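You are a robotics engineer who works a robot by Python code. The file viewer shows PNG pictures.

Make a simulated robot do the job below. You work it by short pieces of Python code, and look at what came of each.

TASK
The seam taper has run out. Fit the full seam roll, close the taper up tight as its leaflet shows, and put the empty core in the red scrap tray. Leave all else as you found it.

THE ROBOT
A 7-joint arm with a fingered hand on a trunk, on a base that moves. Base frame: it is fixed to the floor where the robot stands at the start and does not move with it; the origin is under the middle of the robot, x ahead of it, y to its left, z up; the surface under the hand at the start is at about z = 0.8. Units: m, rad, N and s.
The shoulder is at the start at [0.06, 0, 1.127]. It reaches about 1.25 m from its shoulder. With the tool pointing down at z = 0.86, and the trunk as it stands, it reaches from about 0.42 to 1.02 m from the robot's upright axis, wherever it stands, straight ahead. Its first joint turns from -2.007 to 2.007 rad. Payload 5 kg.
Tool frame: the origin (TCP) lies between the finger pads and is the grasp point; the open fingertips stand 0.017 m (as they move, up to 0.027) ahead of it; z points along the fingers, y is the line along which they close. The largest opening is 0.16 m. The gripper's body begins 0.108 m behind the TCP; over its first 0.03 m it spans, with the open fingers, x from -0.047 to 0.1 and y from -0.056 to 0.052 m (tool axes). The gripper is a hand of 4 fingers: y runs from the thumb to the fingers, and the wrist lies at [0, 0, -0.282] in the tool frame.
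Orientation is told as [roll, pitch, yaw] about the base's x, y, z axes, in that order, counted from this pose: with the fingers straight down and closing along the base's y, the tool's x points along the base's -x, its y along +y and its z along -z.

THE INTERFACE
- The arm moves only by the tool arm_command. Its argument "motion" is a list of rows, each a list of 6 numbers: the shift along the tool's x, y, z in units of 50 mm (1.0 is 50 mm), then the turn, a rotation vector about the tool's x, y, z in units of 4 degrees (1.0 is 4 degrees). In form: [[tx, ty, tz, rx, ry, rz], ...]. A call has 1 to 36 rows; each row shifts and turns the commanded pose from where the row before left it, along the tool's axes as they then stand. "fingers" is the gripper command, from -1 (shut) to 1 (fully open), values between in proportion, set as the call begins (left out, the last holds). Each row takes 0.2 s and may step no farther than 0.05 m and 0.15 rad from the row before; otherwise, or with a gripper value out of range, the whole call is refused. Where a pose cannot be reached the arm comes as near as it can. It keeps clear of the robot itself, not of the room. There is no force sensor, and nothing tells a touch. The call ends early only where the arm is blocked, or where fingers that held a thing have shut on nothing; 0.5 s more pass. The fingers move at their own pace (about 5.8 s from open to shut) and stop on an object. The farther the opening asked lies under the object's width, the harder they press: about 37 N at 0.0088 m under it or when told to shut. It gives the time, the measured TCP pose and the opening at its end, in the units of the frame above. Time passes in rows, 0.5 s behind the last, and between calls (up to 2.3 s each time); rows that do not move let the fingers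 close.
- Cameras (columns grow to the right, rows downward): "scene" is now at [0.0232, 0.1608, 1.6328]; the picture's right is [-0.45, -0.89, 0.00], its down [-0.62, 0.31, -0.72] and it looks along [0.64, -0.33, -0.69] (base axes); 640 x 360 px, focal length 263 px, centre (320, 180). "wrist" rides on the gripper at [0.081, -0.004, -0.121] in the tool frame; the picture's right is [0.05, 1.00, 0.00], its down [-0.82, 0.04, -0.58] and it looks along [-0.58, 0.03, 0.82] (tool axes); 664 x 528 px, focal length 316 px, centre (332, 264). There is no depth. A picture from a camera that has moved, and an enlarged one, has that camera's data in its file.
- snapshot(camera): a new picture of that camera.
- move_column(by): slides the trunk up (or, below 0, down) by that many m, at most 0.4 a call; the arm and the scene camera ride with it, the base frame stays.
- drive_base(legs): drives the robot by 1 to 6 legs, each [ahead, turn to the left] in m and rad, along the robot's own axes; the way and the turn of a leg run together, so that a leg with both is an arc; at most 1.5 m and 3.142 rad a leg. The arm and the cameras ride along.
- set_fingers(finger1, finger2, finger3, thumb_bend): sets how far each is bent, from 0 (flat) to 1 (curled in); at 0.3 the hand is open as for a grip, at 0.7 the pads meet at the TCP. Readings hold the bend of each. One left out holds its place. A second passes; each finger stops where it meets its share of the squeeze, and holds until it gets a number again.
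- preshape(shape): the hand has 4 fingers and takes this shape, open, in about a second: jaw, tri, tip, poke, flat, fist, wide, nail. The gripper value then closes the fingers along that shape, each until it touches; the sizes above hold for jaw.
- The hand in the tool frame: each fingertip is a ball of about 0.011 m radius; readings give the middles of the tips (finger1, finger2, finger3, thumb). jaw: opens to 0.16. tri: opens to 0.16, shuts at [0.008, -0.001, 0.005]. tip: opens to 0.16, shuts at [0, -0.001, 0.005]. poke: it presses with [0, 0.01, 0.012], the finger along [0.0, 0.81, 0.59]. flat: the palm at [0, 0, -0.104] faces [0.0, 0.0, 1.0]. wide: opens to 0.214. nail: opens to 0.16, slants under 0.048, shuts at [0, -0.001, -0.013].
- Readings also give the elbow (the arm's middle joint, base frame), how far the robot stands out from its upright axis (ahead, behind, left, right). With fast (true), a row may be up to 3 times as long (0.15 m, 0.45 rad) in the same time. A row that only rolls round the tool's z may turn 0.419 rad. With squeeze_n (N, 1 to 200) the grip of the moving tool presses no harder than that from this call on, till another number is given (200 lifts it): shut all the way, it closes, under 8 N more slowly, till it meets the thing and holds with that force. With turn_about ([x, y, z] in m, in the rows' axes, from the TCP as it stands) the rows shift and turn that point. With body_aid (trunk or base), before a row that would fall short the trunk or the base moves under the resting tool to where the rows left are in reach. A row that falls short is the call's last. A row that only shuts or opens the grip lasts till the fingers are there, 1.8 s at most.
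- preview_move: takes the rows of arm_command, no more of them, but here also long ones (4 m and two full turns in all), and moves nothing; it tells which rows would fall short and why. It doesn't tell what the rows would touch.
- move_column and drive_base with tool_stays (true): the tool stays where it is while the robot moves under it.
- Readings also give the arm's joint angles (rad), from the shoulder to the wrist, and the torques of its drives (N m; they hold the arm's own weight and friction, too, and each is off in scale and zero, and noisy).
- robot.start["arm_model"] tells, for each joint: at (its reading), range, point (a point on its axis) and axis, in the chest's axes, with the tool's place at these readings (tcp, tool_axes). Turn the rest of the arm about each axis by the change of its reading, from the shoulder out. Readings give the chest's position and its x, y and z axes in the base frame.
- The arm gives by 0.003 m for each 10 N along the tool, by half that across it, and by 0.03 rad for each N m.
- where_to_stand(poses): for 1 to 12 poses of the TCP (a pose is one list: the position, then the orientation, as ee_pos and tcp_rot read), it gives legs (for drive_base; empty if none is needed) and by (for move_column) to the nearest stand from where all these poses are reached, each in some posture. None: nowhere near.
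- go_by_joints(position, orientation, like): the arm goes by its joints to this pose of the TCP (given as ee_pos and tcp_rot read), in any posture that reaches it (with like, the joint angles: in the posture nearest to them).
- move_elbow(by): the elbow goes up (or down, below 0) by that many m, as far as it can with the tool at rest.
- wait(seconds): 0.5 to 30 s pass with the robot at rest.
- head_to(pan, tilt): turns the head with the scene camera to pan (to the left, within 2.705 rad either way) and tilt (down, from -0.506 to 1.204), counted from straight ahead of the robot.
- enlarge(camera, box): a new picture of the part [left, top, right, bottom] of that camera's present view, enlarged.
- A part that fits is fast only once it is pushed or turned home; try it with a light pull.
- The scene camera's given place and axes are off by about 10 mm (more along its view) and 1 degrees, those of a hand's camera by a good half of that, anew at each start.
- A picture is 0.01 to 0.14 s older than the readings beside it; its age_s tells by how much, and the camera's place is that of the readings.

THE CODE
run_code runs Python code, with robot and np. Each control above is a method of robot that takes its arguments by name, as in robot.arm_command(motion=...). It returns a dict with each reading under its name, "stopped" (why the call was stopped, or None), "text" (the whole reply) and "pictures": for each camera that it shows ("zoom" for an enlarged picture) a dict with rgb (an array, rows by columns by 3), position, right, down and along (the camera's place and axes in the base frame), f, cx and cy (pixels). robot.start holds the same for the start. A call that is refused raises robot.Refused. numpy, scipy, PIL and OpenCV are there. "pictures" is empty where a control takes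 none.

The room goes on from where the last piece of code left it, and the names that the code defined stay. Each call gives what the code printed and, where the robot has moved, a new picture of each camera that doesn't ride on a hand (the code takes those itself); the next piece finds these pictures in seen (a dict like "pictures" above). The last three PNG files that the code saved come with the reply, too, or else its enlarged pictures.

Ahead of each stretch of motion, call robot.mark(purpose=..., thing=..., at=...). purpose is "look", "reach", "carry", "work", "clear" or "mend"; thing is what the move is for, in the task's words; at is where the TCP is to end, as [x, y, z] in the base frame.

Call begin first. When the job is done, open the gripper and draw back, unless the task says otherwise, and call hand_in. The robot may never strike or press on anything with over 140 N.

Request:
begin()

```text
The code runs in /workdir/runs/start0.
time: 0.0
ee_pos: [0.5604, -0.3052, 0.9853]
tcp_rot: [0.001, -0.001, 0.001]
opening: 0.1599
shape: jaw
bend: [0.3, 0.3, 0.3, 0.3]
fingertips: [[0.0299, 0.0897, 0.0069], [0.0004, 0.0894, 0.0074], [-0.0299, 0.0896, 0.0071], [-0.0004, -0.0918, 0.0042]]
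joint angles: [0.941, 0.443, 0.482, 1.972, -0.281, 0.791, -1.871]
joint torques: [-1.9, -31.55, 7.23, -15.92, -0.15, -0.01, -0.01]
elbow: [0.2224, -0.1865, 1.5636]
trunk travel left (down, up): [-0.482, 0.508]
robot x, y, heading: [0.0011, -0.0007, -0.002]
stands out: [0.625, 0.31, 0.35, 0.414]
chest position: [-0.0005, 0.0002, 1.1265]
chest axes: [[1.0, 0.0, -0.0001], [0.0, 1.0, 0.0001], [0.0001, -0.0001, 1.0]]
head pan, tilt: [-0.469, 0.763]
at 0 s; pictures: scene
```

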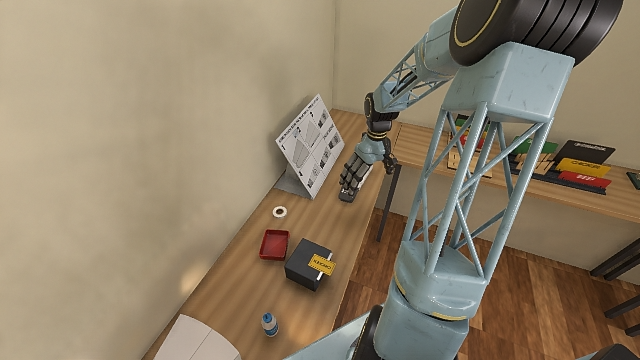

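```python
print(robot.start.keys())
print(robot.start['arm_model'])
from PIL import Image
def save(p,name):
    Image.fromarray(p['rgb']).save(name)
r=robot.enlarge(camera='scene',box=[260,85,370,205]); print(r['text']); save(r['pictures']['zoom'],'a.png')
r=robot.enlarge(camera='scene',box=[240,150,400,300]); save(r['pictures']['zoom'],'b.png')
r=robot.snapshot(camera='wrist'); save(r['pictures']['wrist'],'c.png'); print({k:v for k,v in r['pictures']['wrist'].items() if k!='rgb'})
```

```text
dict_keys(['stopped', 'text', 'time', 'ee_pos', 'tcp_rot', 'opening', 'shape', 'bend', 'fingertips', 'joint angles', 'joint torques', 'elbow', 'trunk travel left (down, up)', 'robot x, y, heading', 'stands out', 'chest position', 'chest axes', 'head pan, tilt', 'pictures', 'arm_model'])
{'at': [0.94038, 0.44331, 0.48084, 1.97205, -0.28152, 0.79116, -1.87029], 'range': [[-1.95477, 1.95477], [-0.31416, 2.70526], [-2.56563, 2.56563], [0.03491, 2.56563], [-2.86234, 2.86234], [-2.00713, 2.00713], [-3.00197, 3.00197]], 'point': [[0.0599, 0.0001, -0.0999], [0.0599, 0.0001, 0.0001], [0.0978, -0.0518, 0.1354], [0.2227, -0.189, 0.4346], [0.3472, -0.24, 0.3605], [0.5602, -0.3055, 0.1402], [0.5603, -0.3055, 0.0702]], 'axis': [[0.0001, -0.0001, -1.0], [0.8078, 0.5895, 0.0], [0.2528, -0.3464, 0.9034], [0.4699, 0.8602, 0.1984], [0.6798, -0.2092, -0.7029], [0.2949, 0.9555, 0.0008], [0.0004, 0.0007, -1.0]], 'slides': [False, False, False, False, False, False, False], 'tcp': [0.5604, -0.3053, -0.1415], 'tool_axes': [[-1.0, -0.0001, -0.0004], [-0.0001, 1.0, 0.0007], [0.0004, 0.0007, -1.0]]}
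3.00 times; it has an f, cx and cy of its own
{'position': array([ 0.4808, -0.3103,  1.1065]), 'right': array([-5.180e-02,  9.987e-01,  6.000e-04]), 'down': array([0.815 , 0.0419, 0.578 ]), 'along': array([ 0.5772,  0.0303, -0.8161]), 'f': 316.1, 'cx': 332.0, 'cy': 264.0, 'age_s': 0.024}
at 0 s; pictures: a.png, b.png, c.png
```

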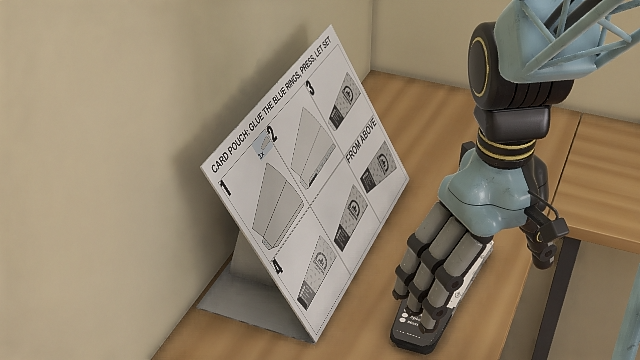

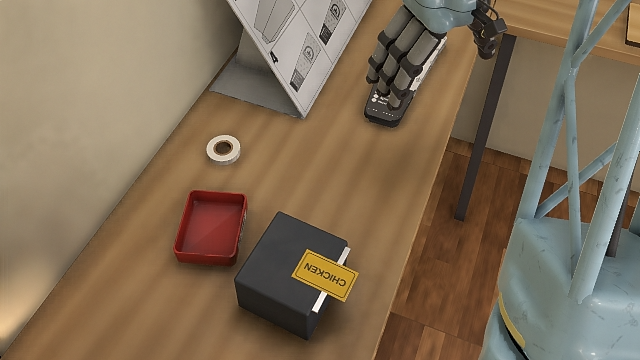

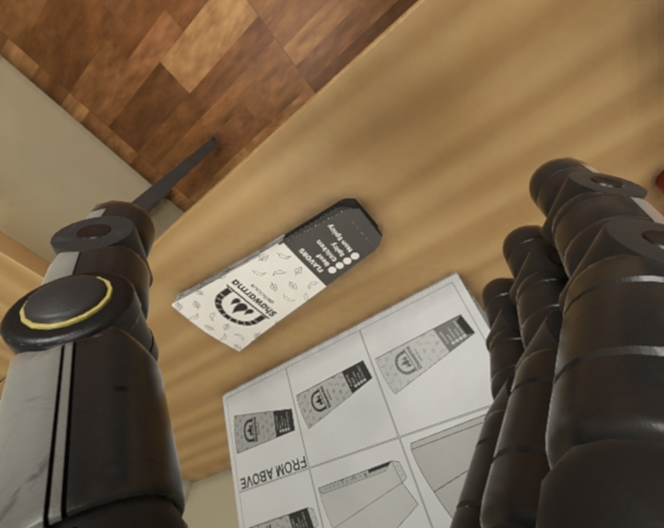

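```python
r=robot.enlarge(camera='scene',box=[245,195,351,301]); save(r['pictures']['zoom'],'a.png')
r=robot.enlarge(camera='scene',box=[430,100,640,220]); save(r['pictures']['zoom'],'b.png')
r=robot.enlarge(camera='scene',box=[130,260,310,360]); save(r['pictures']['zoom'],'c.png')
```

```text
at 0 s; pictures: a.png, b.png, c.png
```

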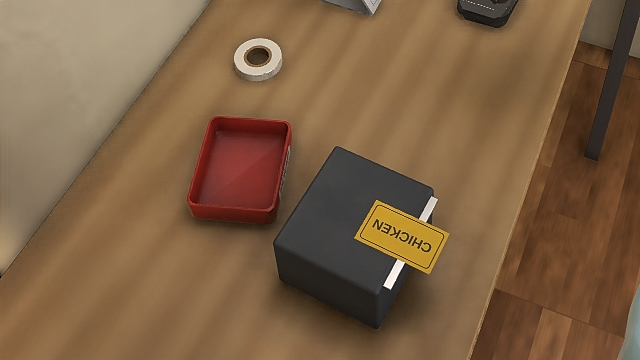

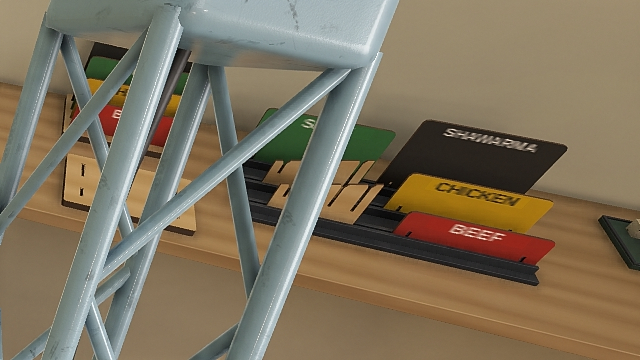

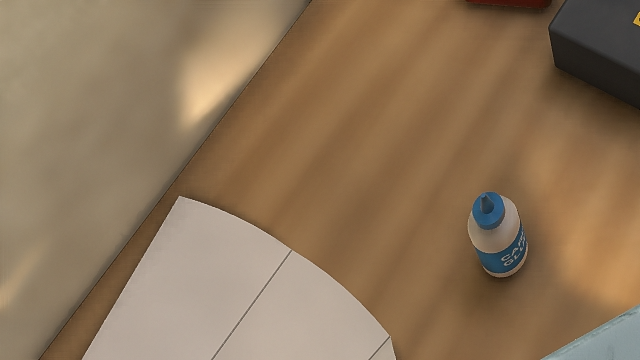

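```python
robot.mark(purpose='look',thing='seam taper',at=[0.5604,-0.3052,0.9853])
r=robot.head_to(pan=0.6,tilt=0.8); print(r['text'])
```

```text
time: 1.7
ee_pos: [0.5604, -0.3052, 0.9853]
tcp_rot: [0.001, -0.001, 0.001]
opening: 0.1599
shape: jaw
bend: [0.3, 0.3, 0.3, 0.3]
fingertips: [[0.0299, 0.0897, 0.0069], [0.0004, 0.0894, 0.0074], [-0.0299, 0.0896, 0.0071], [-0.0004, -0.0918, 0.0042]]
joint angles: [0.941, 0.443, 0.482, 1.972, -0.281, 0.791, -1.871]
joint torques: [-3.13, -32.45, 5.42, -15.05, -0.07, -0.21, 0.03]
elbow: [0.2224, -0.1865, 1.5636]
trunk travel left (down, up): [-0.482, 0.508]
robot x, y, heading: [0.0011, -0.0007, -0.002]
stands out: [0.625, 0.31, 0.406, 0.413]
chest position: [-0.0005, 0.0002, 1.1265]
chest axes: [[1.0, 0.0, -0.0001], [0.0, 1.0, 0.0001], [0.0001, -0.0001, 1.0]]
head pan, tilt: [0.602, 0.798]
at 2 s; pictures: scene
```

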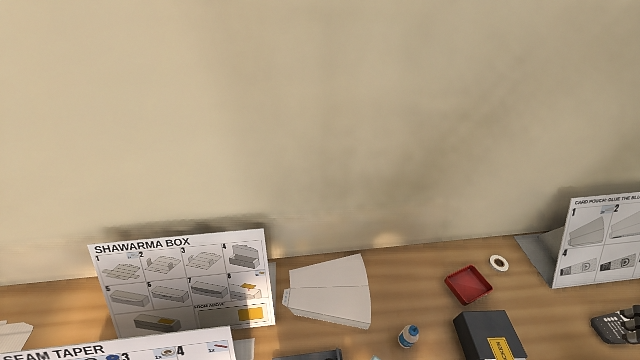

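```python
r=robot.head_to(pan=1.1,tilt=1.2); print(r['text']); print({k:v for k,v in r['pictures']['scene'].items() if k!='rgb'})
```

```text
time: 3.0
ee_pos: [0.5604, -0.3052, 0.9853]
tcp_rot: [-0.001, -0.001, 0.001]
opening: 0.1599
shape: jaw
bend: [0.3, 0.3, 0.3, 0.3]
fingertips: [[0.0299, 0.0897, 0.0069], [0.0004, 0.0894, 0.0074], [-0.0299, 0.0896, 0.0071], [-0.0004, -0.0918, 0.0042]]
joint angles: [0.941, 0.443, 0.482, 1.972, -0.281, 0.791, -1.871]
joint torques: [-3.1, -33.06, 5.58, -16.66, -0.37, -0.14, 0.04]
elbow: [0.2224, -0.1865, 1.5636]
trunk travel left (down, up): [-0.482, 0.508]
robot x, y, heading: [0.0011, -0.0007, -0.002]
stands out: [0.625, 0.31, 0.496, 0.413]
chest position: [-0.0005, 0.0002, 1.1265]
chest axes: [[1.0, 0.0, -0.0001], [0.0, 1.0, 0.0001], [0.0001, -0.0001, 1.0]]
head pan, tilt: [1.098, 1.199]
Traceback (most recent call last):
  File "code4", line 1, in <module>
    r=robot.head_to(pan=1.1,tilt=1.2); print(r['text']); print({k:v for k,v in r['pictures']['scene'].items() if k!='rgb'})
                                                                               ~~~~~~~~~~~~~^^^^^^^^^
KeyError: 'scene'
at 3 s; pictures: scene
```

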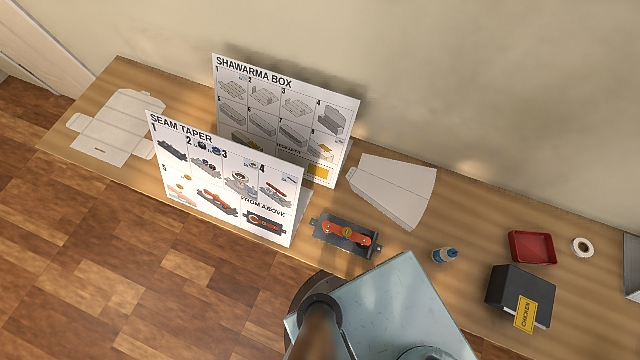

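```python
def info(p): return {k:v for k,v in p.items() if k!='rgb'}
S0=seen['scene']; print(info(S0))
def Z(box,name,cam='scene',up=2):
    p=robot.enlarge(camera=cam,box=box)['pictures']['zoom']
    im=Image.fromarray(p['rgb']); im=im.resize((im.width*up,im.height*up),Image.LANCZOS); im.save(name); print(name,p['rgb'].shape,info(p)); return p
za=Z([140,105,310,250],'a.png')
zb=Z([295,205,401,265],'b.png')
zc=Z([145,110,251,170],'c.png')
```

```text
{'position': array([-0.0319,  0.2578,  1.5985]), 'right': array([ 8.90e-01, -4.56e-01, -1.00e-04]), 'down': array([-0.4248, -0.8291, -0.3634]), 'along': array([ 0.1656,  0.3235, -0.9316]), 'f': 263.2, 'cx': 320.0, 'cy': 180.0, 'age_s': 0.046}
a.png (360, 640, 3) {'position': array([-0.0319,  0.2578,  1.5985]), 'right': array([ 8.90e-01, -4.56e-01, -1.00e-04]), 'down': array([-0.4248, -0.8291, -0.3634]), 'along': array([ 0.1656,  0.3235, -0.9316]), 'f': 653.4, 'cx': 555.9, 'cy': 186.2, 'age_s': 0.046}
b.png (360, 640, 3) {'position': array([-0.0319,  0.2578,  1.5985]), 'right': array([ 8.90e-01, -4.56e-01, -1.00e-04]), 'down': array([-0.4248, -0.8291, -0.3634]), 'along': array([ 0.1656,  0.3235, -0.9316]), 'f': 1579.0, 'cx': 152.0, 'cy': -150.0, 'age_s': 0.046}
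c.png (360, 640, 3) {'position': array([-0.0319,  0.2578,  1.5985]), 'right': array([ 8.90e-01, -4.56e-01, -1.00e-04]), 'down': array([-0.4248, -0.8291, -0.3634]), 'along': array([ 0.1656,  0.3235, -0.9316]), 'f': 1579.0, 'cx': 1052.0, 'cy': 420.0, 'age_s': 0.046}
at 3 s; pictures: a.png, b.png, c.png
```

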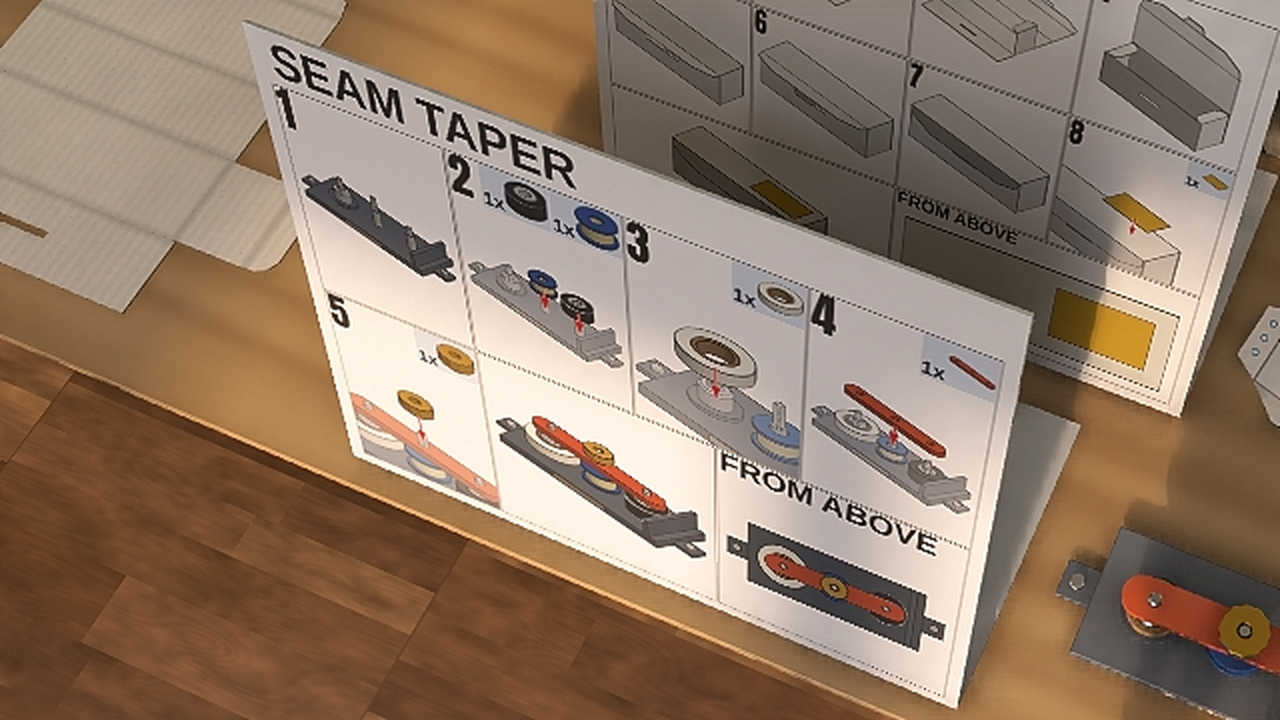

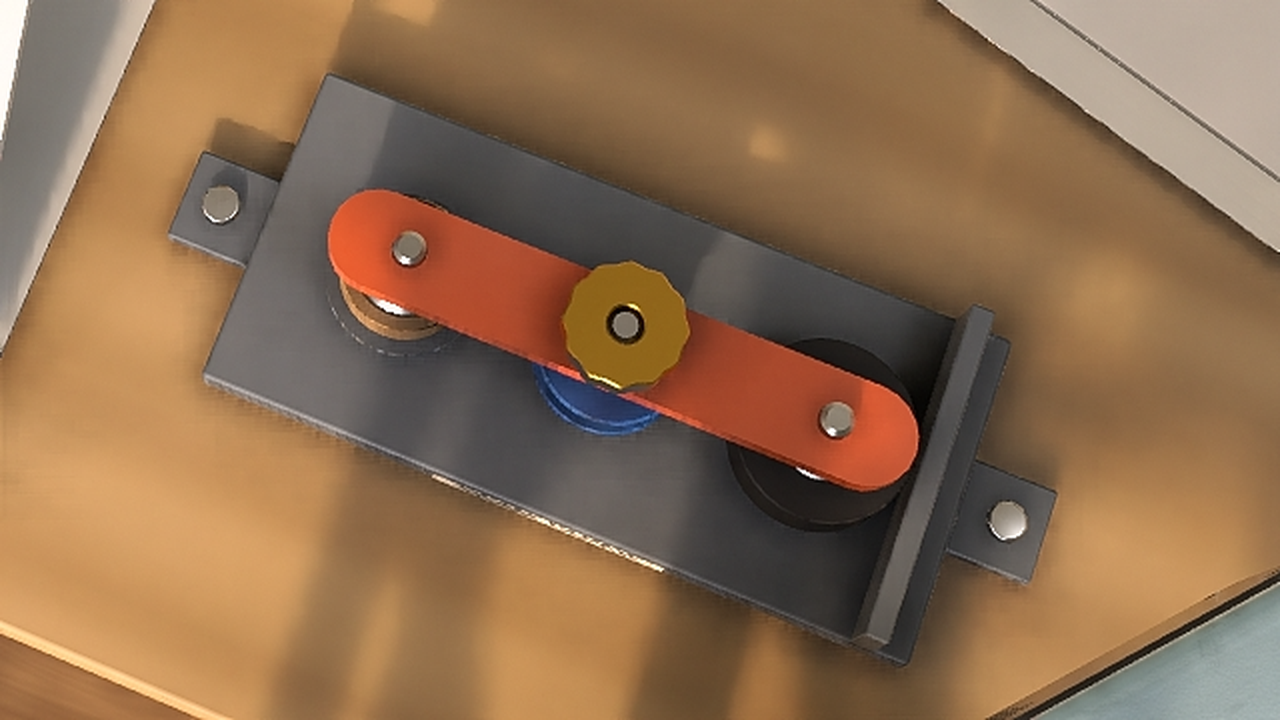

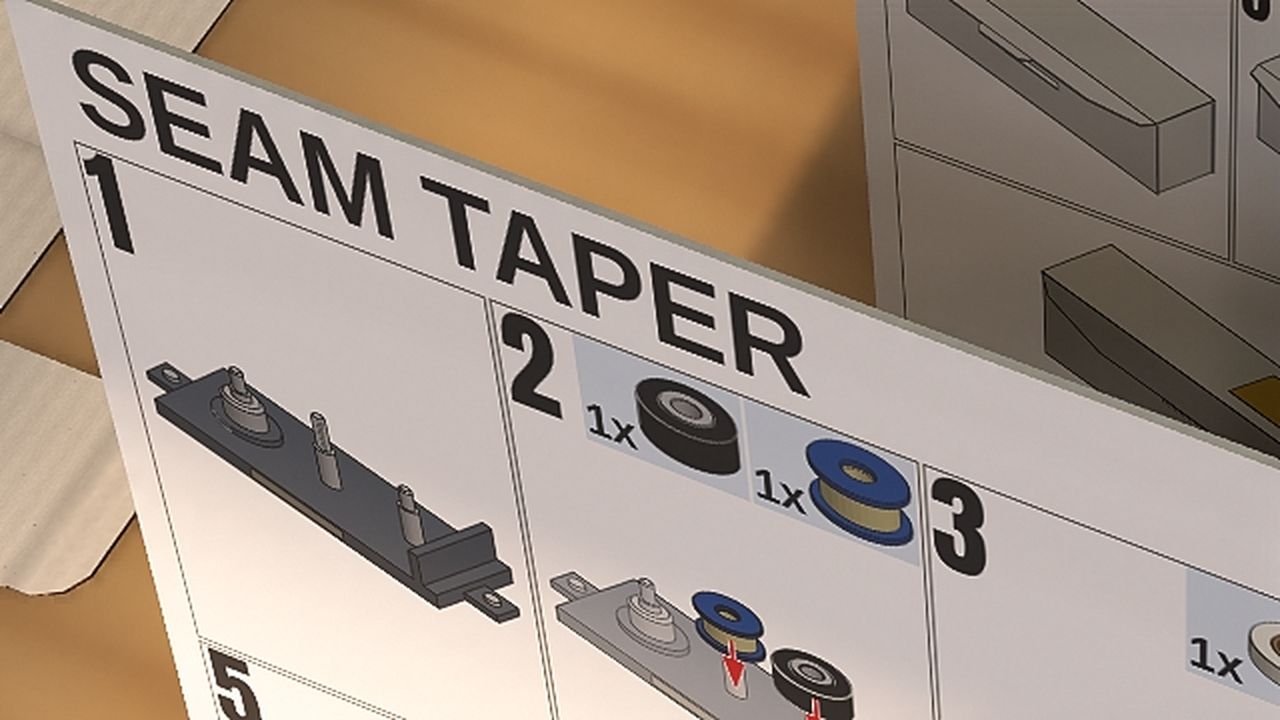

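```python
za=Z([205,145,311,205],'a.png')
zb=Z([150,160,256,220],'b.png')
zc=Z([205,190,311,250],'c.png')
```

```text
a.png (360, 640, 3) {'position': array([-0.0319,  0.2578,  1.5985]), 'right': array([ 8.90e-01, -4.56e-01, -1.00e-04]), 'down': array([-0.4248, -0.8291, -0.3634]), 'along': array([ 0.1656,  0.3235, -0.9316]), 'f': 1579.0, 'cx': 692.0, 'cy': 210.0, 'age_s': 0.046}
b.png (360, 640, 3) {'position': array([-0.0319,  0.2578,  1.5985]), 'right': array([ 8.90e-01, -4.56e-01, -1.00e-04]), 'down': array([-0.4248, -0.8291, -0.3634]), 'along': array([ 0.1656,  0.3235, -0.9316]), 'f': 1579.0, 'cx': 1022.0, 'cy': 120.0, 'age_s': 0.046}
c.png (360, 640, 3) {'position': array([-0.0319,  0.2578,  1.5985]), 'right': array([ 8.90e-01, -4.56e-01, -1.00e-04]), 'down': array([-0.4248, -0.8291, -0.3634]), 'along': array([ 0.1656,  0.3235, -0.9316]), 'f': 1579.0, 'cx': 692.0, 'cy': -60.0, 'age_s': 0.046}
at 3 s; pictures: a.png, b.png, c.png
```

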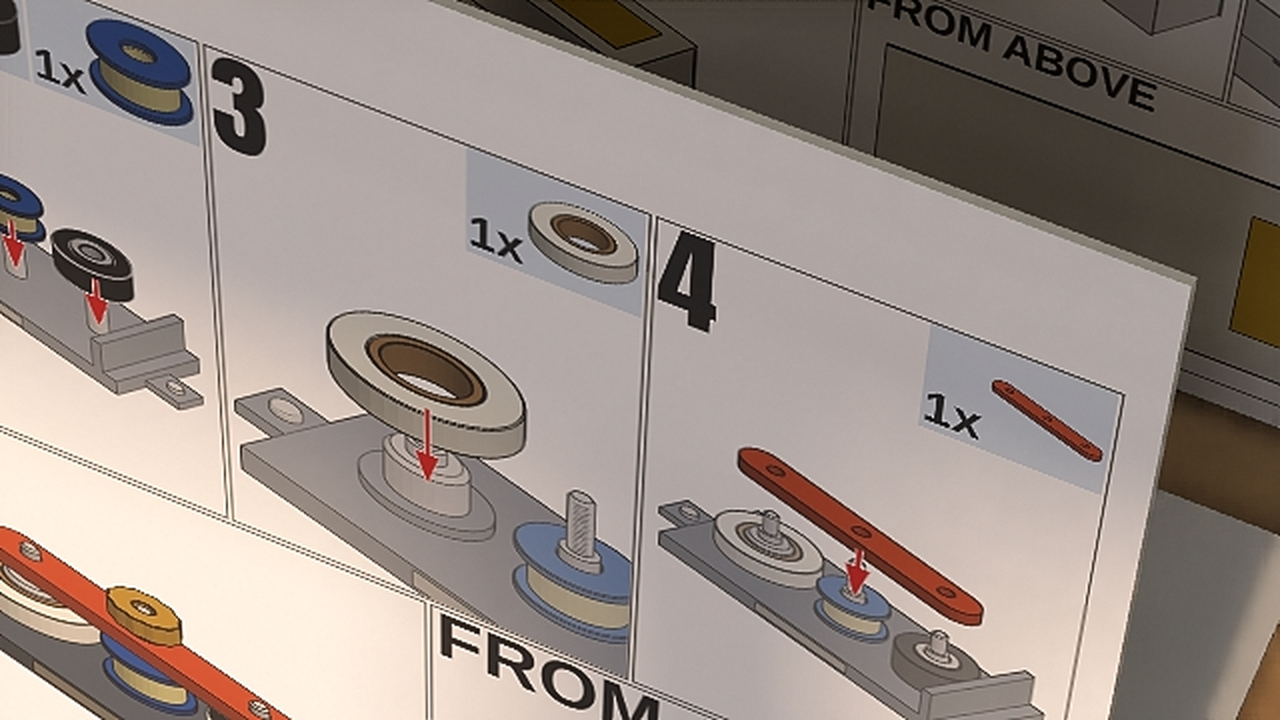

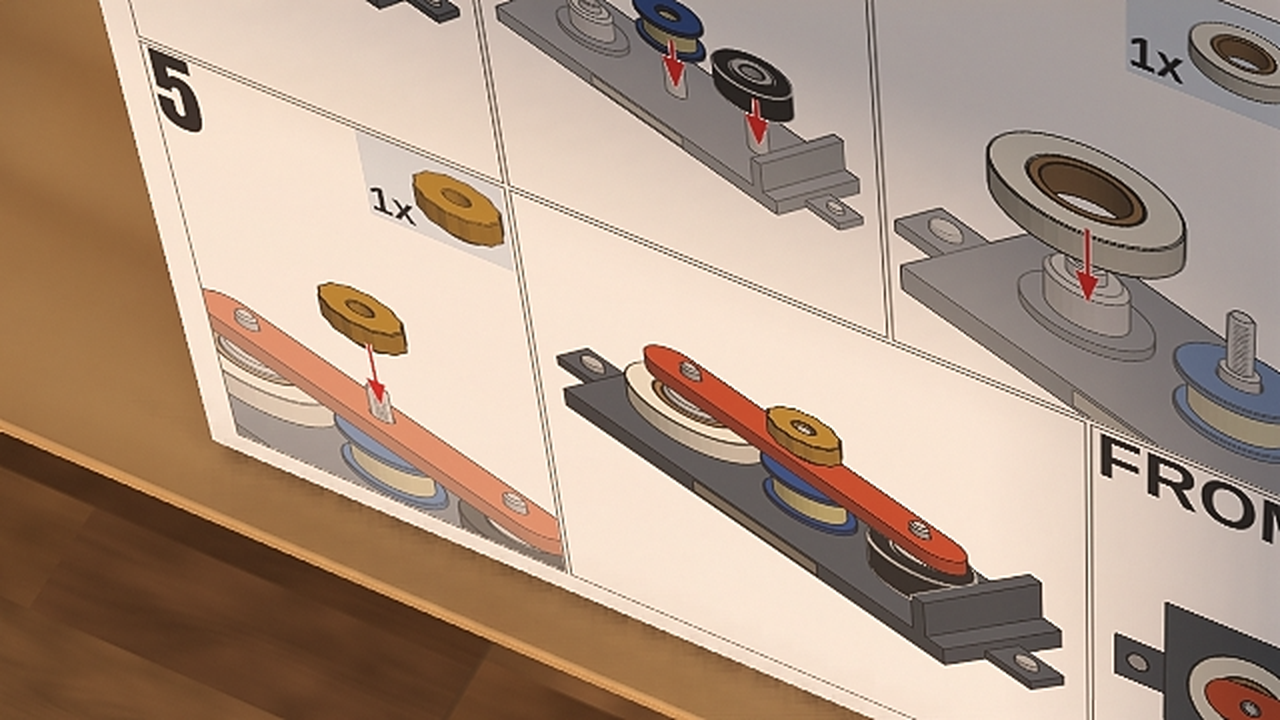

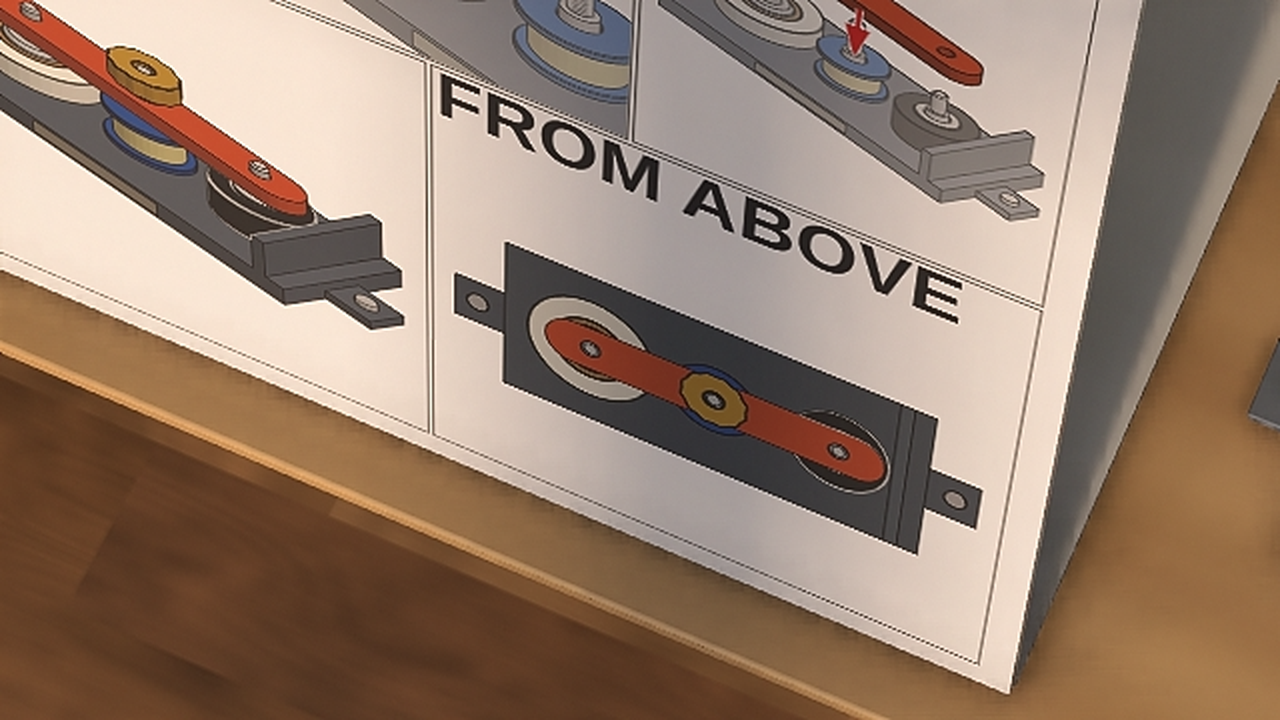

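```python
def ray(p,u,v):
    d=np.array(p['along'])+np.array(p['right'])*(u-p['cx'])/p['f']+np.array(p['down'])*(v-p['cy'])/p['f']
    return np.array(p['position']),d/np.linalg.norm(d)
def onz(p,u,v,z):
    o,d=ray(p,u,v); return o+d*(z-o[2])/d[2]
def proj(p,X):
    X=np.array(X)-p['position']; a=X@p['along']
    return np.stack([p['cx']+p['f']*(X@p['right'])/a,p['cy']+p['f']*(X@p['down'])/a],-1)
def tri(obs):
    A=np.zeros((3,3));b=np.zeros(3)
    for p,u,v in obs:
        o,d=ray(p,u,v);M=np.eye(3)-np.outer(d,d);A+=M;b+=M@o
    X=np.linalg.solve(A,b)
    return X,[np.round(proj(p,X)-[u,v],1) for p,u,v in obs]
np.set_printoptions(precision=4,suppress=True,linewidth=160)
P0=robot.start['pictures']['scene']
print('roll',tri([(P0,279.7,211.5),(S0,583,246)]))
for n,(u,v),z in [('nut',(346.5,232),.85),('roll',(583,246),.81),('tray',(532,247),.81),('edge1',(36,148),.8),('edge2',(290,256),.8),('edge3',(530,355),.8),('wall1',(116,55),.8),('wall2',(620,227),.8),('leaf bl',(168,196),.8),('leaf br',(289,248),.8),('glue',(438,257),.8),('fan1',(347,177),.8),('fan2',(410,231),.8),('fan3',(436,168),.8),('fan4',(353,192),.8),('box',(485,302),.8)]:
    print(n,onz(S0,u,v,z))
T0=Z([295,205,401,265],'b.png')
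for n,(u,v),z in [('pinL',(408,247),.845),('pinM',(625,324),.85),('pinR',(837,418),.845),('boltL',(220,204),.806),('boltR',(1008,520),.806),('c1',(329,73),.81),('c2',(204,374),.81),('c3',(908,660),.81),('c4',(1011,341),.81)]:
    print(n,onz(T0,u/2,v/2,z))
R0=Z([500,215,606,275],'a.png')
Z([280,170,500,300],'c.png');
```

```text
roll (array([0.6877, 0.0007, 0.8238]), [array([0.2, 0.2]), array([ 0.2, -0.3])])
nut [0.0959 0.3427 0.85  ]
roll [ 0.6992 -0.0044  0.81  ]
tray [0.5642 0.0616 0.81  ]
edge1 [-0.7006  1.0824  0.8   ]
edge2 [-0.077   0.3626  0.8   ]
edge3 [ 0.3718 -0.1448  0.8   ]
wall1 [-0.3712  1.3843  0.8   ]
wall2 [ 0.8528 -0.0181  0.8   ]
leaf bl [-0.3452  0.707   0.8   ]
leaf br [-0.07    0.3847  0.8   ]
glue [0.3068 0.1628 0.8   ]
fan1 [0.1934 0.5042 0.8   ]
fan2 [0.277  0.2633 0.8   ]
fan3 [0.4718 0.3977 0.8   ]
fan4 [0.1852 0.4503 0.8   ]
box [0.3504 0.0062 0.8   ]
b.png (360, 640, 3) {'position': array([-0.0319,  0.2578,  1.5985]), 'right': array([ 0.89  , -0.456 , -0.0001]), 'down': array([-0.4248, -0.8291, -0.3634]), 'along': array([ 0.1656,  0.3235, -0.9316]), 'f': 1579.0, 'cx': 152.0, 'cy': -150.0, 'age_s': 0.046}
pinL [0.06   0.3827 0.845 ]
pinM [0.0965 0.3423 0.85  ]
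pinR [0.131  0.3009 0.845 ]
boltL [0.0275 0.4206 0.806 ]
boltR [0.1641 0.2629 0.806 ]
c1 [0.0672 0.4374 0.81  ]
c2 [0.0046 0.3836 0.81  ]
c3 [0.1245 0.2459 0.81  ]
c4 [0.1866 0.2995 0.81  ]
a.png (360, 640, 3) {'position': array([-0.0319,  0.2578,  1.5985]), 'right': array([ 0.89  , -0.456 , -0.0001]), 'down': array([-0.4248, -0.8291, -0.3634]), 'along': array([ 0.1656,  0.3235, -0.9316]), 'f': 1579.0, 'cx': -1078.0, 'cy': -210.0, 'age_s': 0.046}
c.png (360, 640, 3) {'position': array([-0.0319,  0.2578,  1.5985]), 'right': array([ 0.89  , -0.456 , -0.0001]), 'down': array([-0.4248, -0.8291, -0.3634]), 'along': array([ 0.1656,  0.3235, -0.9316]), 'f': 728.8, 'cx': 126.2, 'cy': 27.7, 'age_s': 0.046}
at 3 s; pictures: b.png, a.png, c.png
```

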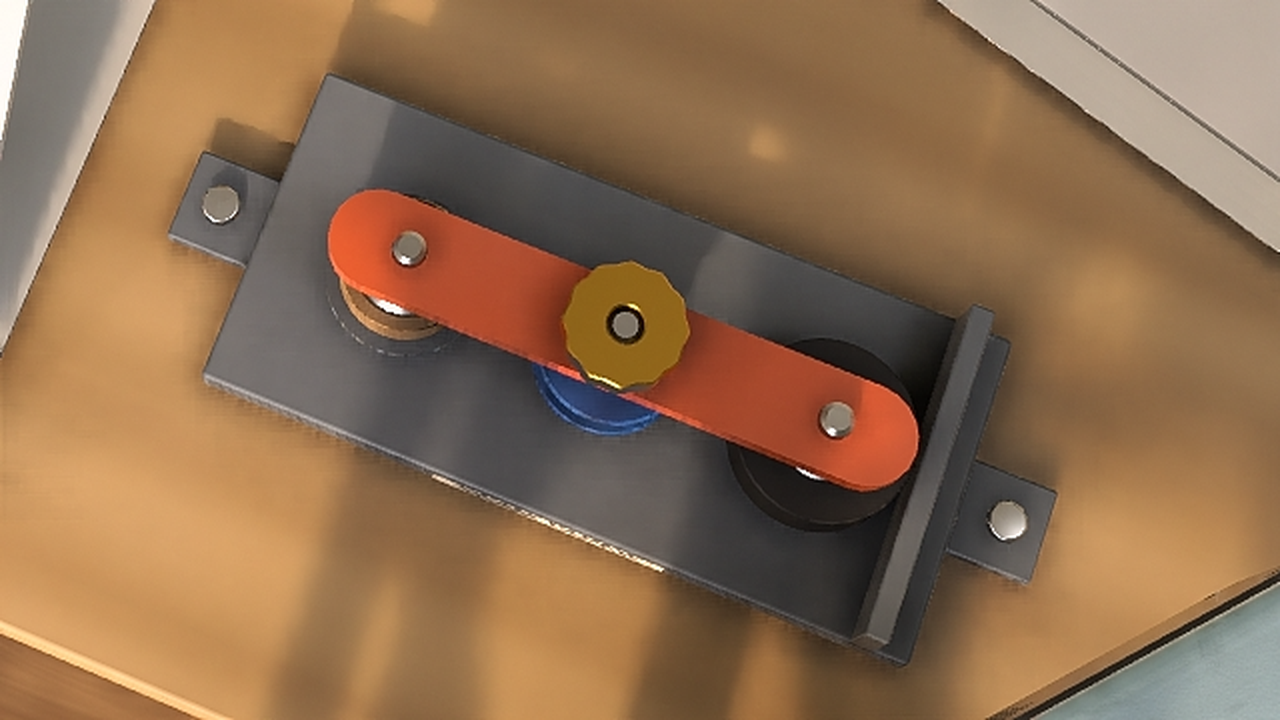

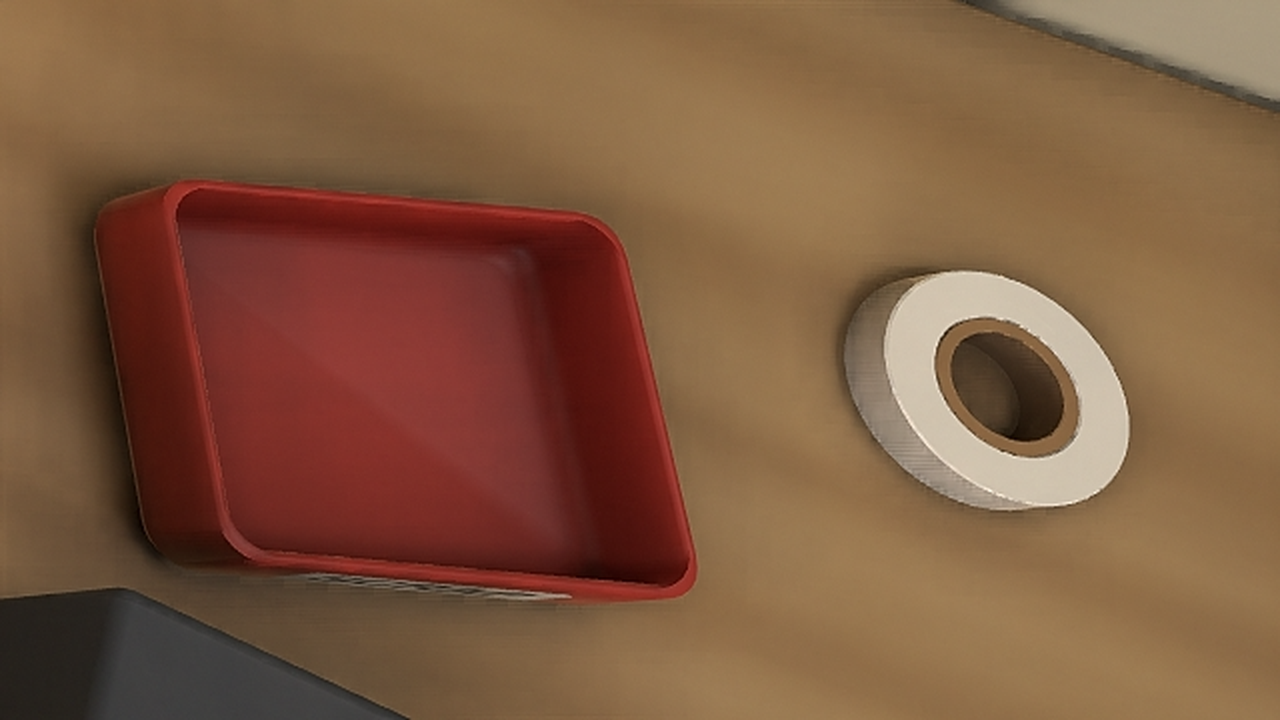

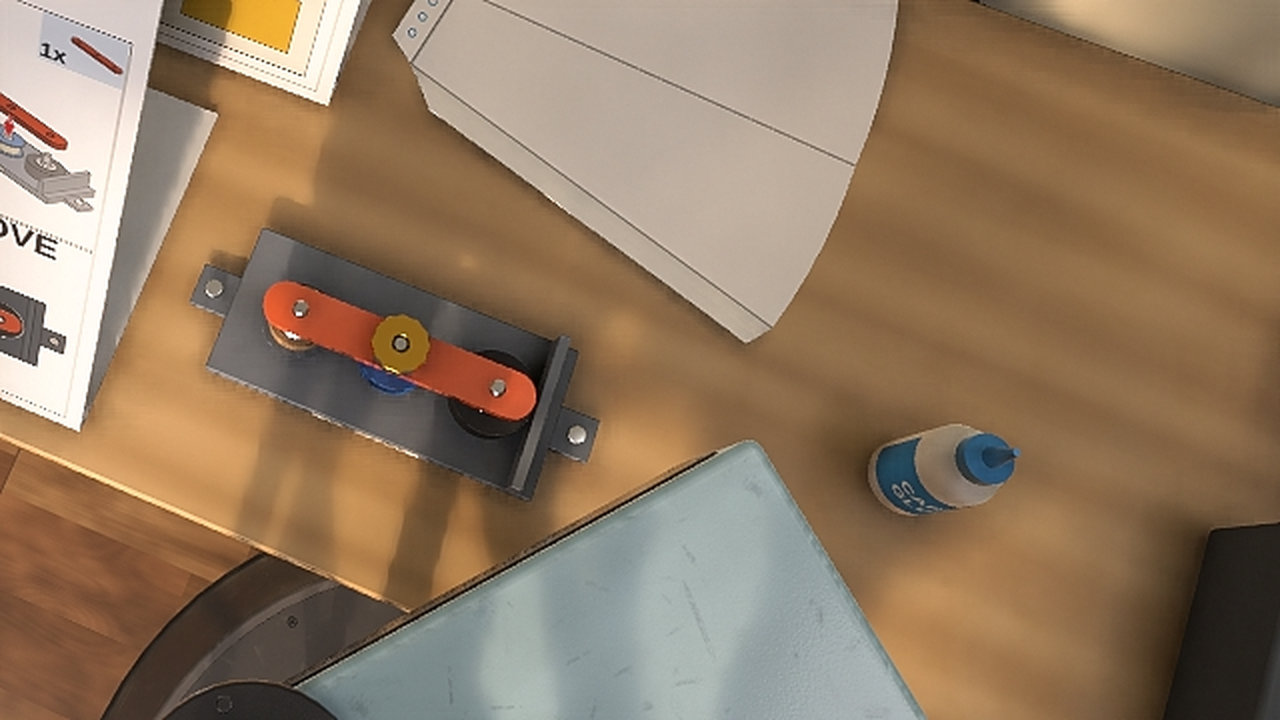

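```python
robot.mark(purpose='look',thing='floor behind the robot',at=[0.5604,-0.3052,0.9853])
r=robot.head_to(pan=2.7,tilt=1.2)
S1=robot.snapshot(camera='scene')['pictures']['scene']
import cv2
im=S1['rgb'].copy()
for c in [(-0.15,-0.24)]:
    pts=np.array([[c[0]+.42*np.cos(a),c[1]+.42*np.sin(a),0] for a in np.linspace(0,6.28,40)])
    cv2.polylines(im,[proj(S1,pts).astype(np.int32)],True,(0,255,0),1)
Image.fromarray(im).resize((1280,720)).save('a.png')
for n,(u,v),z in [('t2a',(396,164),.8),('t2b',(640,222),.8),('leg',(595,273),0),('pouch bl',(313,199),.8),('pouch br',(345,144),.8),('pouch tl',(275,141),1.03)]:
    print(n,onz(P0,u,v,z))
```

```text
t2a [ 0.7322 -0.6163  0.8   ]
t2b [ 0.0181 -1.245   0.8   ]
leg [-0.0575 -1.82    0.    ]
pouch bl [ 0.7088 -0.1541  0.8   ]
pouch br [ 0.9872 -0.4789  0.8   ]
pouch tl [ 0.8624 -0.0677  1.03  ]
at 5 s; pictures: scene, a.png
```

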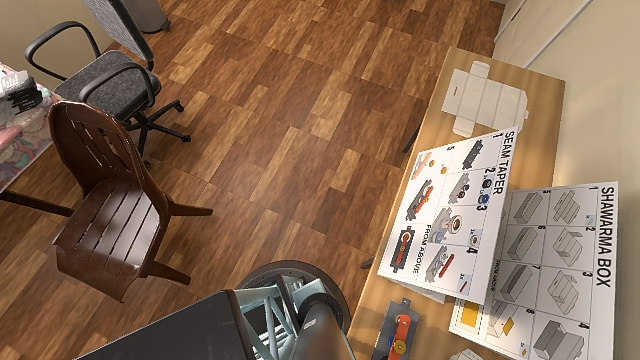

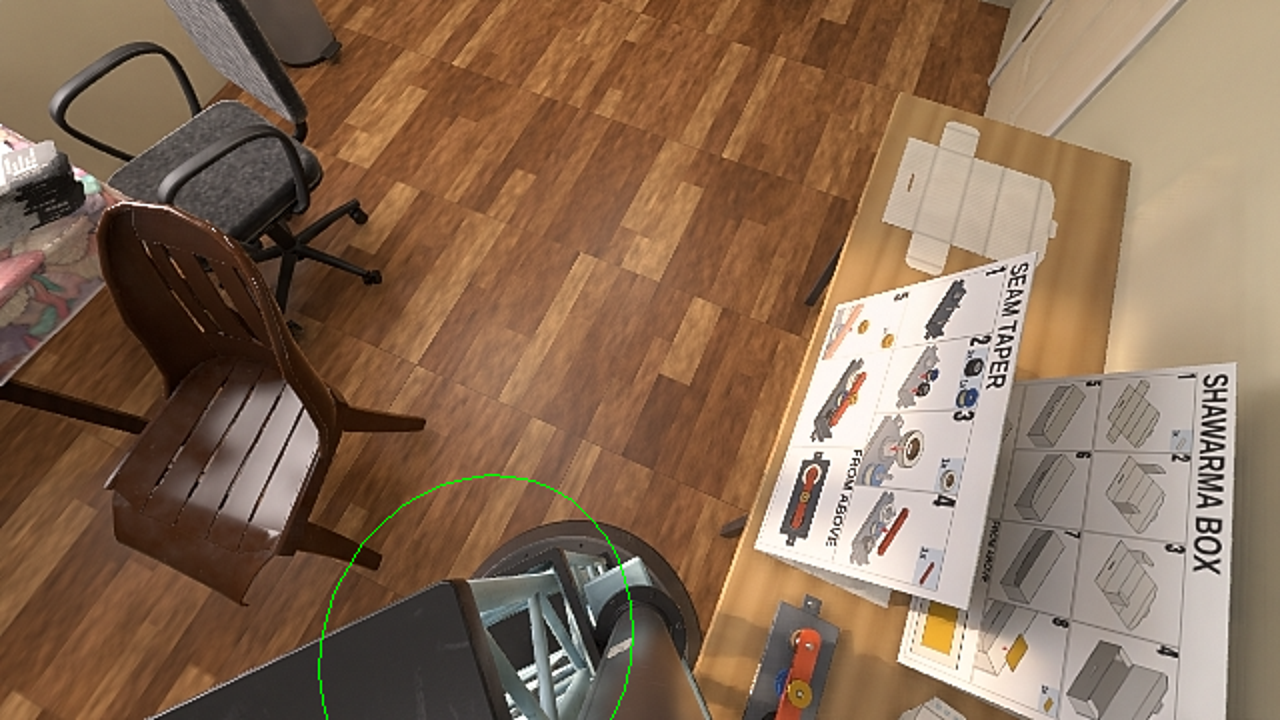

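```python
nn=np.array([0.753,0.658,0]); tt=np.array([0.658,-0.753,0])
def nt(X): return np.round([X@nn,X@tt,X[2]],3)
for n,(u,v),z in [('leg1',(424,424),0),('leg2',(380,562),0),('seat fr',(247,603),.45),('seat fl',(108,487),.45),('seat br',(295,548),.45),('seat bl',(335,425),.45),('back top',(140,205),.9),('back top2',(240,250),.85),('back top3',(100,240),.85),('tableleg',(145,428),0),('benchleg',(722,532),0),('base1',(475,570),.25),('base2',(580,520),.25),('base3',(660,560),.25),('base4',(698,640),.25)]:
    X=onz(S1,u/2,v/2,z); print(n,X,nt(X),np.hypot(X[0],X[1]))
for n,a,b in [('leaf tr',(304.5,168),(968/2,608/2)),('leaf br',(289,248),(756/2,547/2)),('leaf tl',(145.5,109.5),(1035/2,253/2)),('box tr',(361,99),(1236/2,720/2)),('nut',(346.7,232),(798/2,693/2)),('bench c',(36,148),(900/2,92/2))]:
    X,e=tri([(S0,*a),(S1,*b)]); print(n,X,nt(X),e)
Z([0,90,260,330],'a.png');
T1=Z([350,290,456,350],'b.png')
```

```text
leg1 [-0.7718 -0.204  -0.    ] [-0.715 -0.354 -0.   ] 0.7982815601015338
leg2 [-0.4371 -0.434   0.    ] [-0.615  0.039  0.   ] 0.6159633701531185
seat fr [-0.3847 -0.5061  0.45  ] [-0.623  0.128  0.45 ] 0.6357300167467425
seat fl [-0.7421 -0.734   0.45  ] [-1.042  0.064  0.45 ] 1.0437350248749202
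seat br [-0.4475 -0.3982  0.45  ] [-0.599  0.005  0.45 ] 0.5989768194526716
seat bl [-0.6697 -0.2625  0.45  ] [-0.677 -0.243  0.45 ] 0.7192787098220182
back top [-0.9465 -0.2676  0.9   ] [-0.889 -0.421  0.9  ] 0.9835862593720048
back top2 [-0.8398 -0.1634  0.85  ] [-0.74 -0.43  0.85] 0.8555667936809539
back top3 [-0.9599 -0.3719  0.85  ] [-0.968 -0.352  0.85 ] 1.0294259098981842
tableleg [-1.1291 -0.9904  0.    ] [-1.502  0.003  0.   ] 1.5019075171834233
benchleg [-0.0943  0.4814  0.    ] [ 0.246 -0.425  0.   ] 0.4905694158549767
base1 [-0.2728 -0.1306  0.25  ] [-0.291 -0.081  0.25 ] 0.3024846163897449
base2 [-0.2714  0.1398  0.25  ] [-0.112 -0.284  0.25 ] 0.30528004623344235
base3 [-0.1049  0.2772  0.25  ] [ 0.103 -0.278  0.25 ] 0.2963694154411053
base4 [0.0851 0.2806 0.25  ] [ 0.249 -0.155  0.25 ] 0.29321842550290617
leaf tr [0.0438 0.4805 1.0751] [ 0.349 -0.333  1.075] [array([-0.2, -0.2]), array([-0.3,  0.3])]
leaf br [-0.0684  0.379   0.8449] [ 0.198 -0.33   0.845] [array([-0.4, -0.4]), array([-0.4,  0.4])]
leaf tl [-0.2232  0.7797  1.0834] [ 0.345 -0.734  1.083] [array([0.4, 0.4]), array([ 0.5, -0.4])]
box tr [0.1275 0.4862 1.2491] [ 0.416 -0.282  1.249] [array([-17.6,   0.6]), array([11.6, 31.1])]
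nut [0.0929 0.3392 0.8716] [ 0.293 -0.194  0.872] [array([0.2, 0.2]), array([ 0.2, -0.3])]
bench c [-0.6685  1.0433  0.84  ] [ 0.183 -1.225  0.84 ] [array([-0.5, -0.4]), array([-0.3,  0.4])]
a.png (360, 640, 3) {'position': array([-0.1154,  0.2292,  1.5985]), 'right': array([0.427 , 0.9042, 0.    ]), 'down': array([ 0.8426, -0.3979, -0.3628]), 'along': array([-0.328 ,  0.1549, -0.9319]), 'f': 394.8, 'cx': 480.0, 'cy': 135.0, 'age_s': 0.024}
b.png (360, 640, 3) {'position': array([-0.1154,  0.2292,  1.5985]), 'right': array([0.427 , 0.9042, 0.    ]), 'down': array([ 0.8426, -0.3979, -0.3628]), 'along': array([-0.328 ,  0.1549, -0.9319]), 'f': 1579.0, 'cx': -178.0, 'cy': -660.0, 'age_s': 0.024}
at 5 s; pictures: a.png, b.png
```

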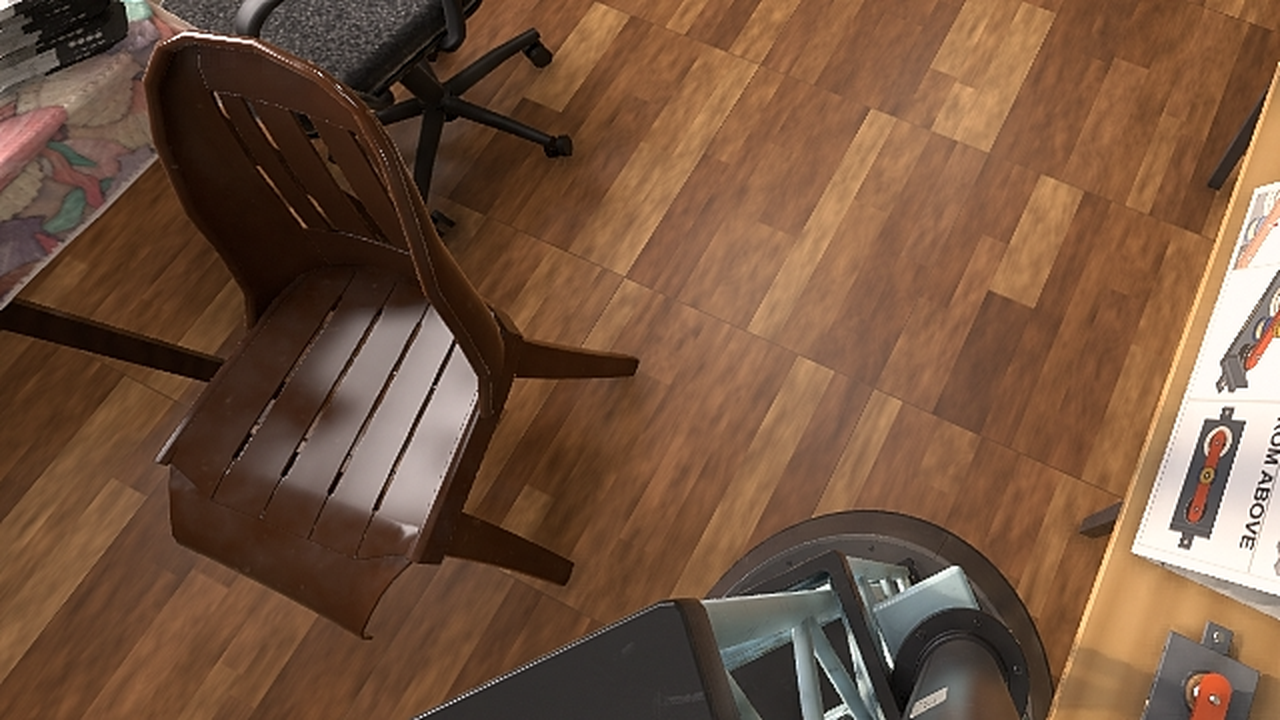

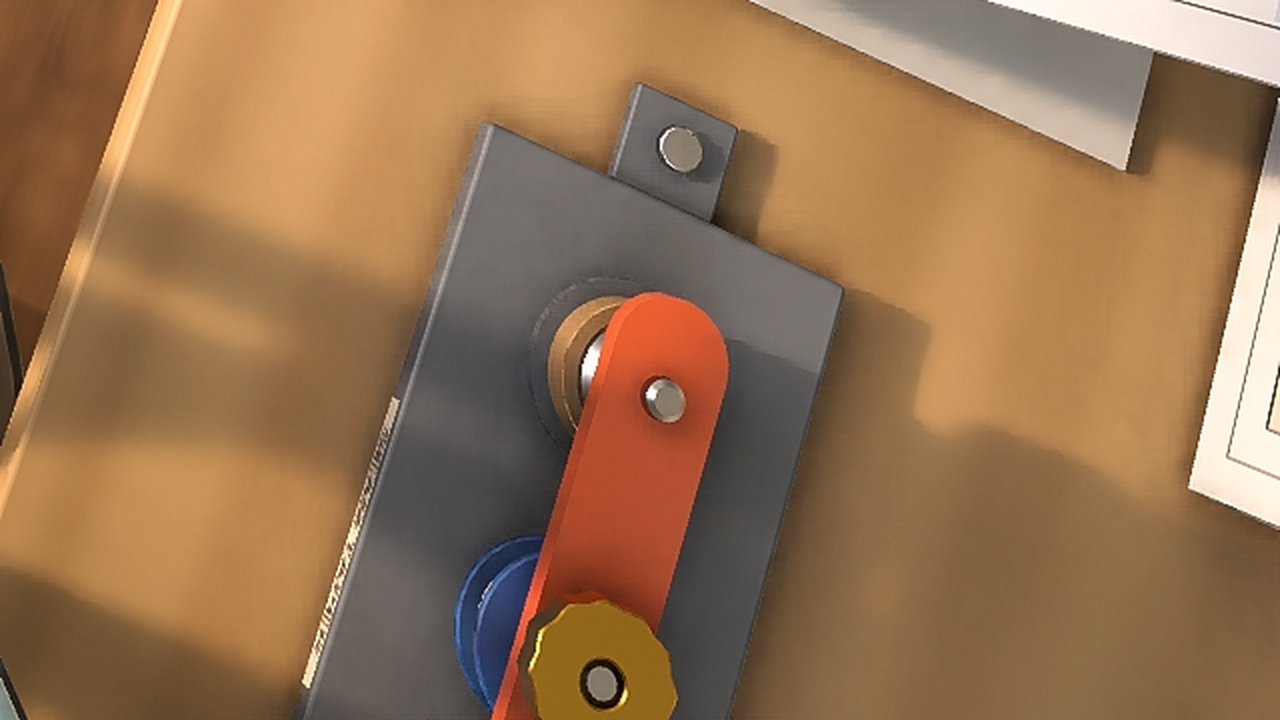

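```python
robot.mark(purpose='reach',thing='seam taper',at=[0.35,0.285,0.985])
r=robot.drive_base(legs=[[-0.2,1.15]]); print(r['text'])
r=robot.head_to(pan=-0.65,tilt=0.9); print(r['text'])
```

```text
time: 8.8
ee_pos: [0.35, 0.2823, 0.9859]
tcp_rot: [0.001, 0.0, 1.145]
opening: 0.1599
shape: jaw
bend: [0.3, 0.3, 0.3, 0.3]
fingertips: [[0.0299, 0.09, 0.006], [0.0005, 0.0896, 0.0061], [-0.0302, 0.0907, 0.0061], [-0.0004, -0.0918, 0.0042]]
joint angles: [0.941, 0.443, 0.48, 1.972, -0.281, 0.791, -1.871]
joint torques: [-2.03, -32.54, 6.52, -15.62, -0.19, -0.16, 0.12]
elbow: [0.1024, 0.025, 1.5643]
trunk travel left (down, up): [-0.482, 0.508]
robot x, y, heading: [-0.1594, -0.1031, 1.141]
stands out: [0.625, 0.355, 0.387, 0.414]
chest position: [-0.1582, -0.1019, 1.1267]
chest axes: [[0.4126, 0.9109, -0.0002], [-0.9109, 0.4126, 0.0001], [0.0002, 0.0001, 1.0]]
head pan, tilt: [2.7, 1.199]
time: 12.1
ee_pos: [0.3499, 0.2824, 0.9859]
tcp_rot: [0.001, 0.0, 1.145]
opening: 0.1599
shape: jaw
bend: [0.3, 0.3, 0.3, 0.3]
fingertips: [[0.0299, 0.09, 0.006], [0.0005, 0.0896, 0.0061], [-0.0302, 0.0907, 0.0061], [-0.0004, -0.0918, 0.0042]]
joint angles: [0.941, 0.443, 0.48, 1.972, -0.281, 0.791, -1.871]
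joint torques: [-1.62, -30.74, 6.55, -17.41, -0.18, -0.06, 0.23]
elbow: [0.1024, 0.025, 1.5643]
trunk travel left (down, up): [-0.482, 0.508]
robot x, y, heading: [-0.1594, -0.103, 1.141]
stands out: [0.625, 0.31, 0.35, 0.414]
chest position: [-0.1583, -0.102, 1.1267]
chest axes: [[0.4126, 0.9109, -0.0001], [-0.9109, 0.4126, 0.0001], [0.0001, 0.0, 1.0]]
head pan, tilt: [-0.651, 0.901]
at 12 s; pictures: scene
```

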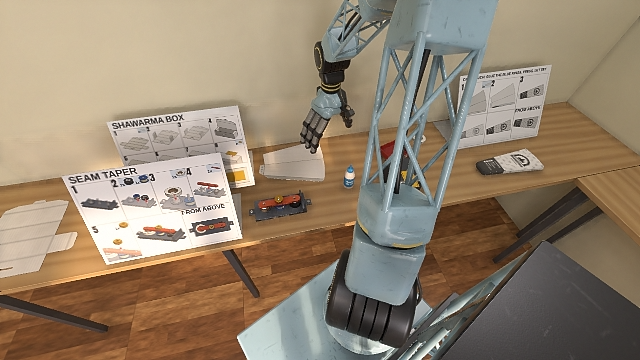

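```python
S2=seen['scene']
T2=Z([228,176,334,236],'a.png')
H2=Z([275,95,381,155],'b.png')
cur=r
def W(name=None,up=2):
    rr=robot.snapshot(camera='wrist'); p=rr['pictures']['wrist']
    if name: 
        im=Image.fromarray(p['rgb']); im.resize((im.width*up,im.height*up),Image.LANCZOS).save(name)
    return p
W2=W('c.png'); print(info(W2)); r2=r
print(robot.snapshot(camera='wrist').keys())
```

```text
a.png (360, 640, 3) {'position': array([-0.2948, -0.0327,  1.6205]), 'right': array([ 0.4749, -0.88  ,  0.    ]), 'down': array([-0.6894, -0.372 , -0.6215]), 'along': array([ 0.547 ,  0.2952, -0.7834]), 'f': 1579.0, 'cx': 554.0, 'cy': 24.0, 'age_s': 0.025}
b.png (360, 640, 3) {'position': array([-0.2948, -0.0327,  1.6205]), 'right': array([ 0.4749, -0.88  ,  0.    ]), 'down': array([-0.6894, -0.372 , -0.6215]), 'along': array([ 0.547 ,  0.2952, -0.7834]), 'f': 1579.0, 'cx': 272.0, 'cy': 510.0, 'age_s': 0.025}
{'position': array([0.3214, 0.2054, 1.1051]), 'right': array([-0.9313,  0.3643,  0.0015]), 'down': array([0.2983, 0.7599, 0.5776]), 'along': array([ 0.2093,  0.5383, -0.8164]), 'f': 316.1, 'cx': 332.0, 'cy': 264.0, 'age_s': 0.022}
dict_keys(['stopped', 'text', 'taken', 'pictures'])
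at 12 s; pictures: a.png, b.png, c.png
```

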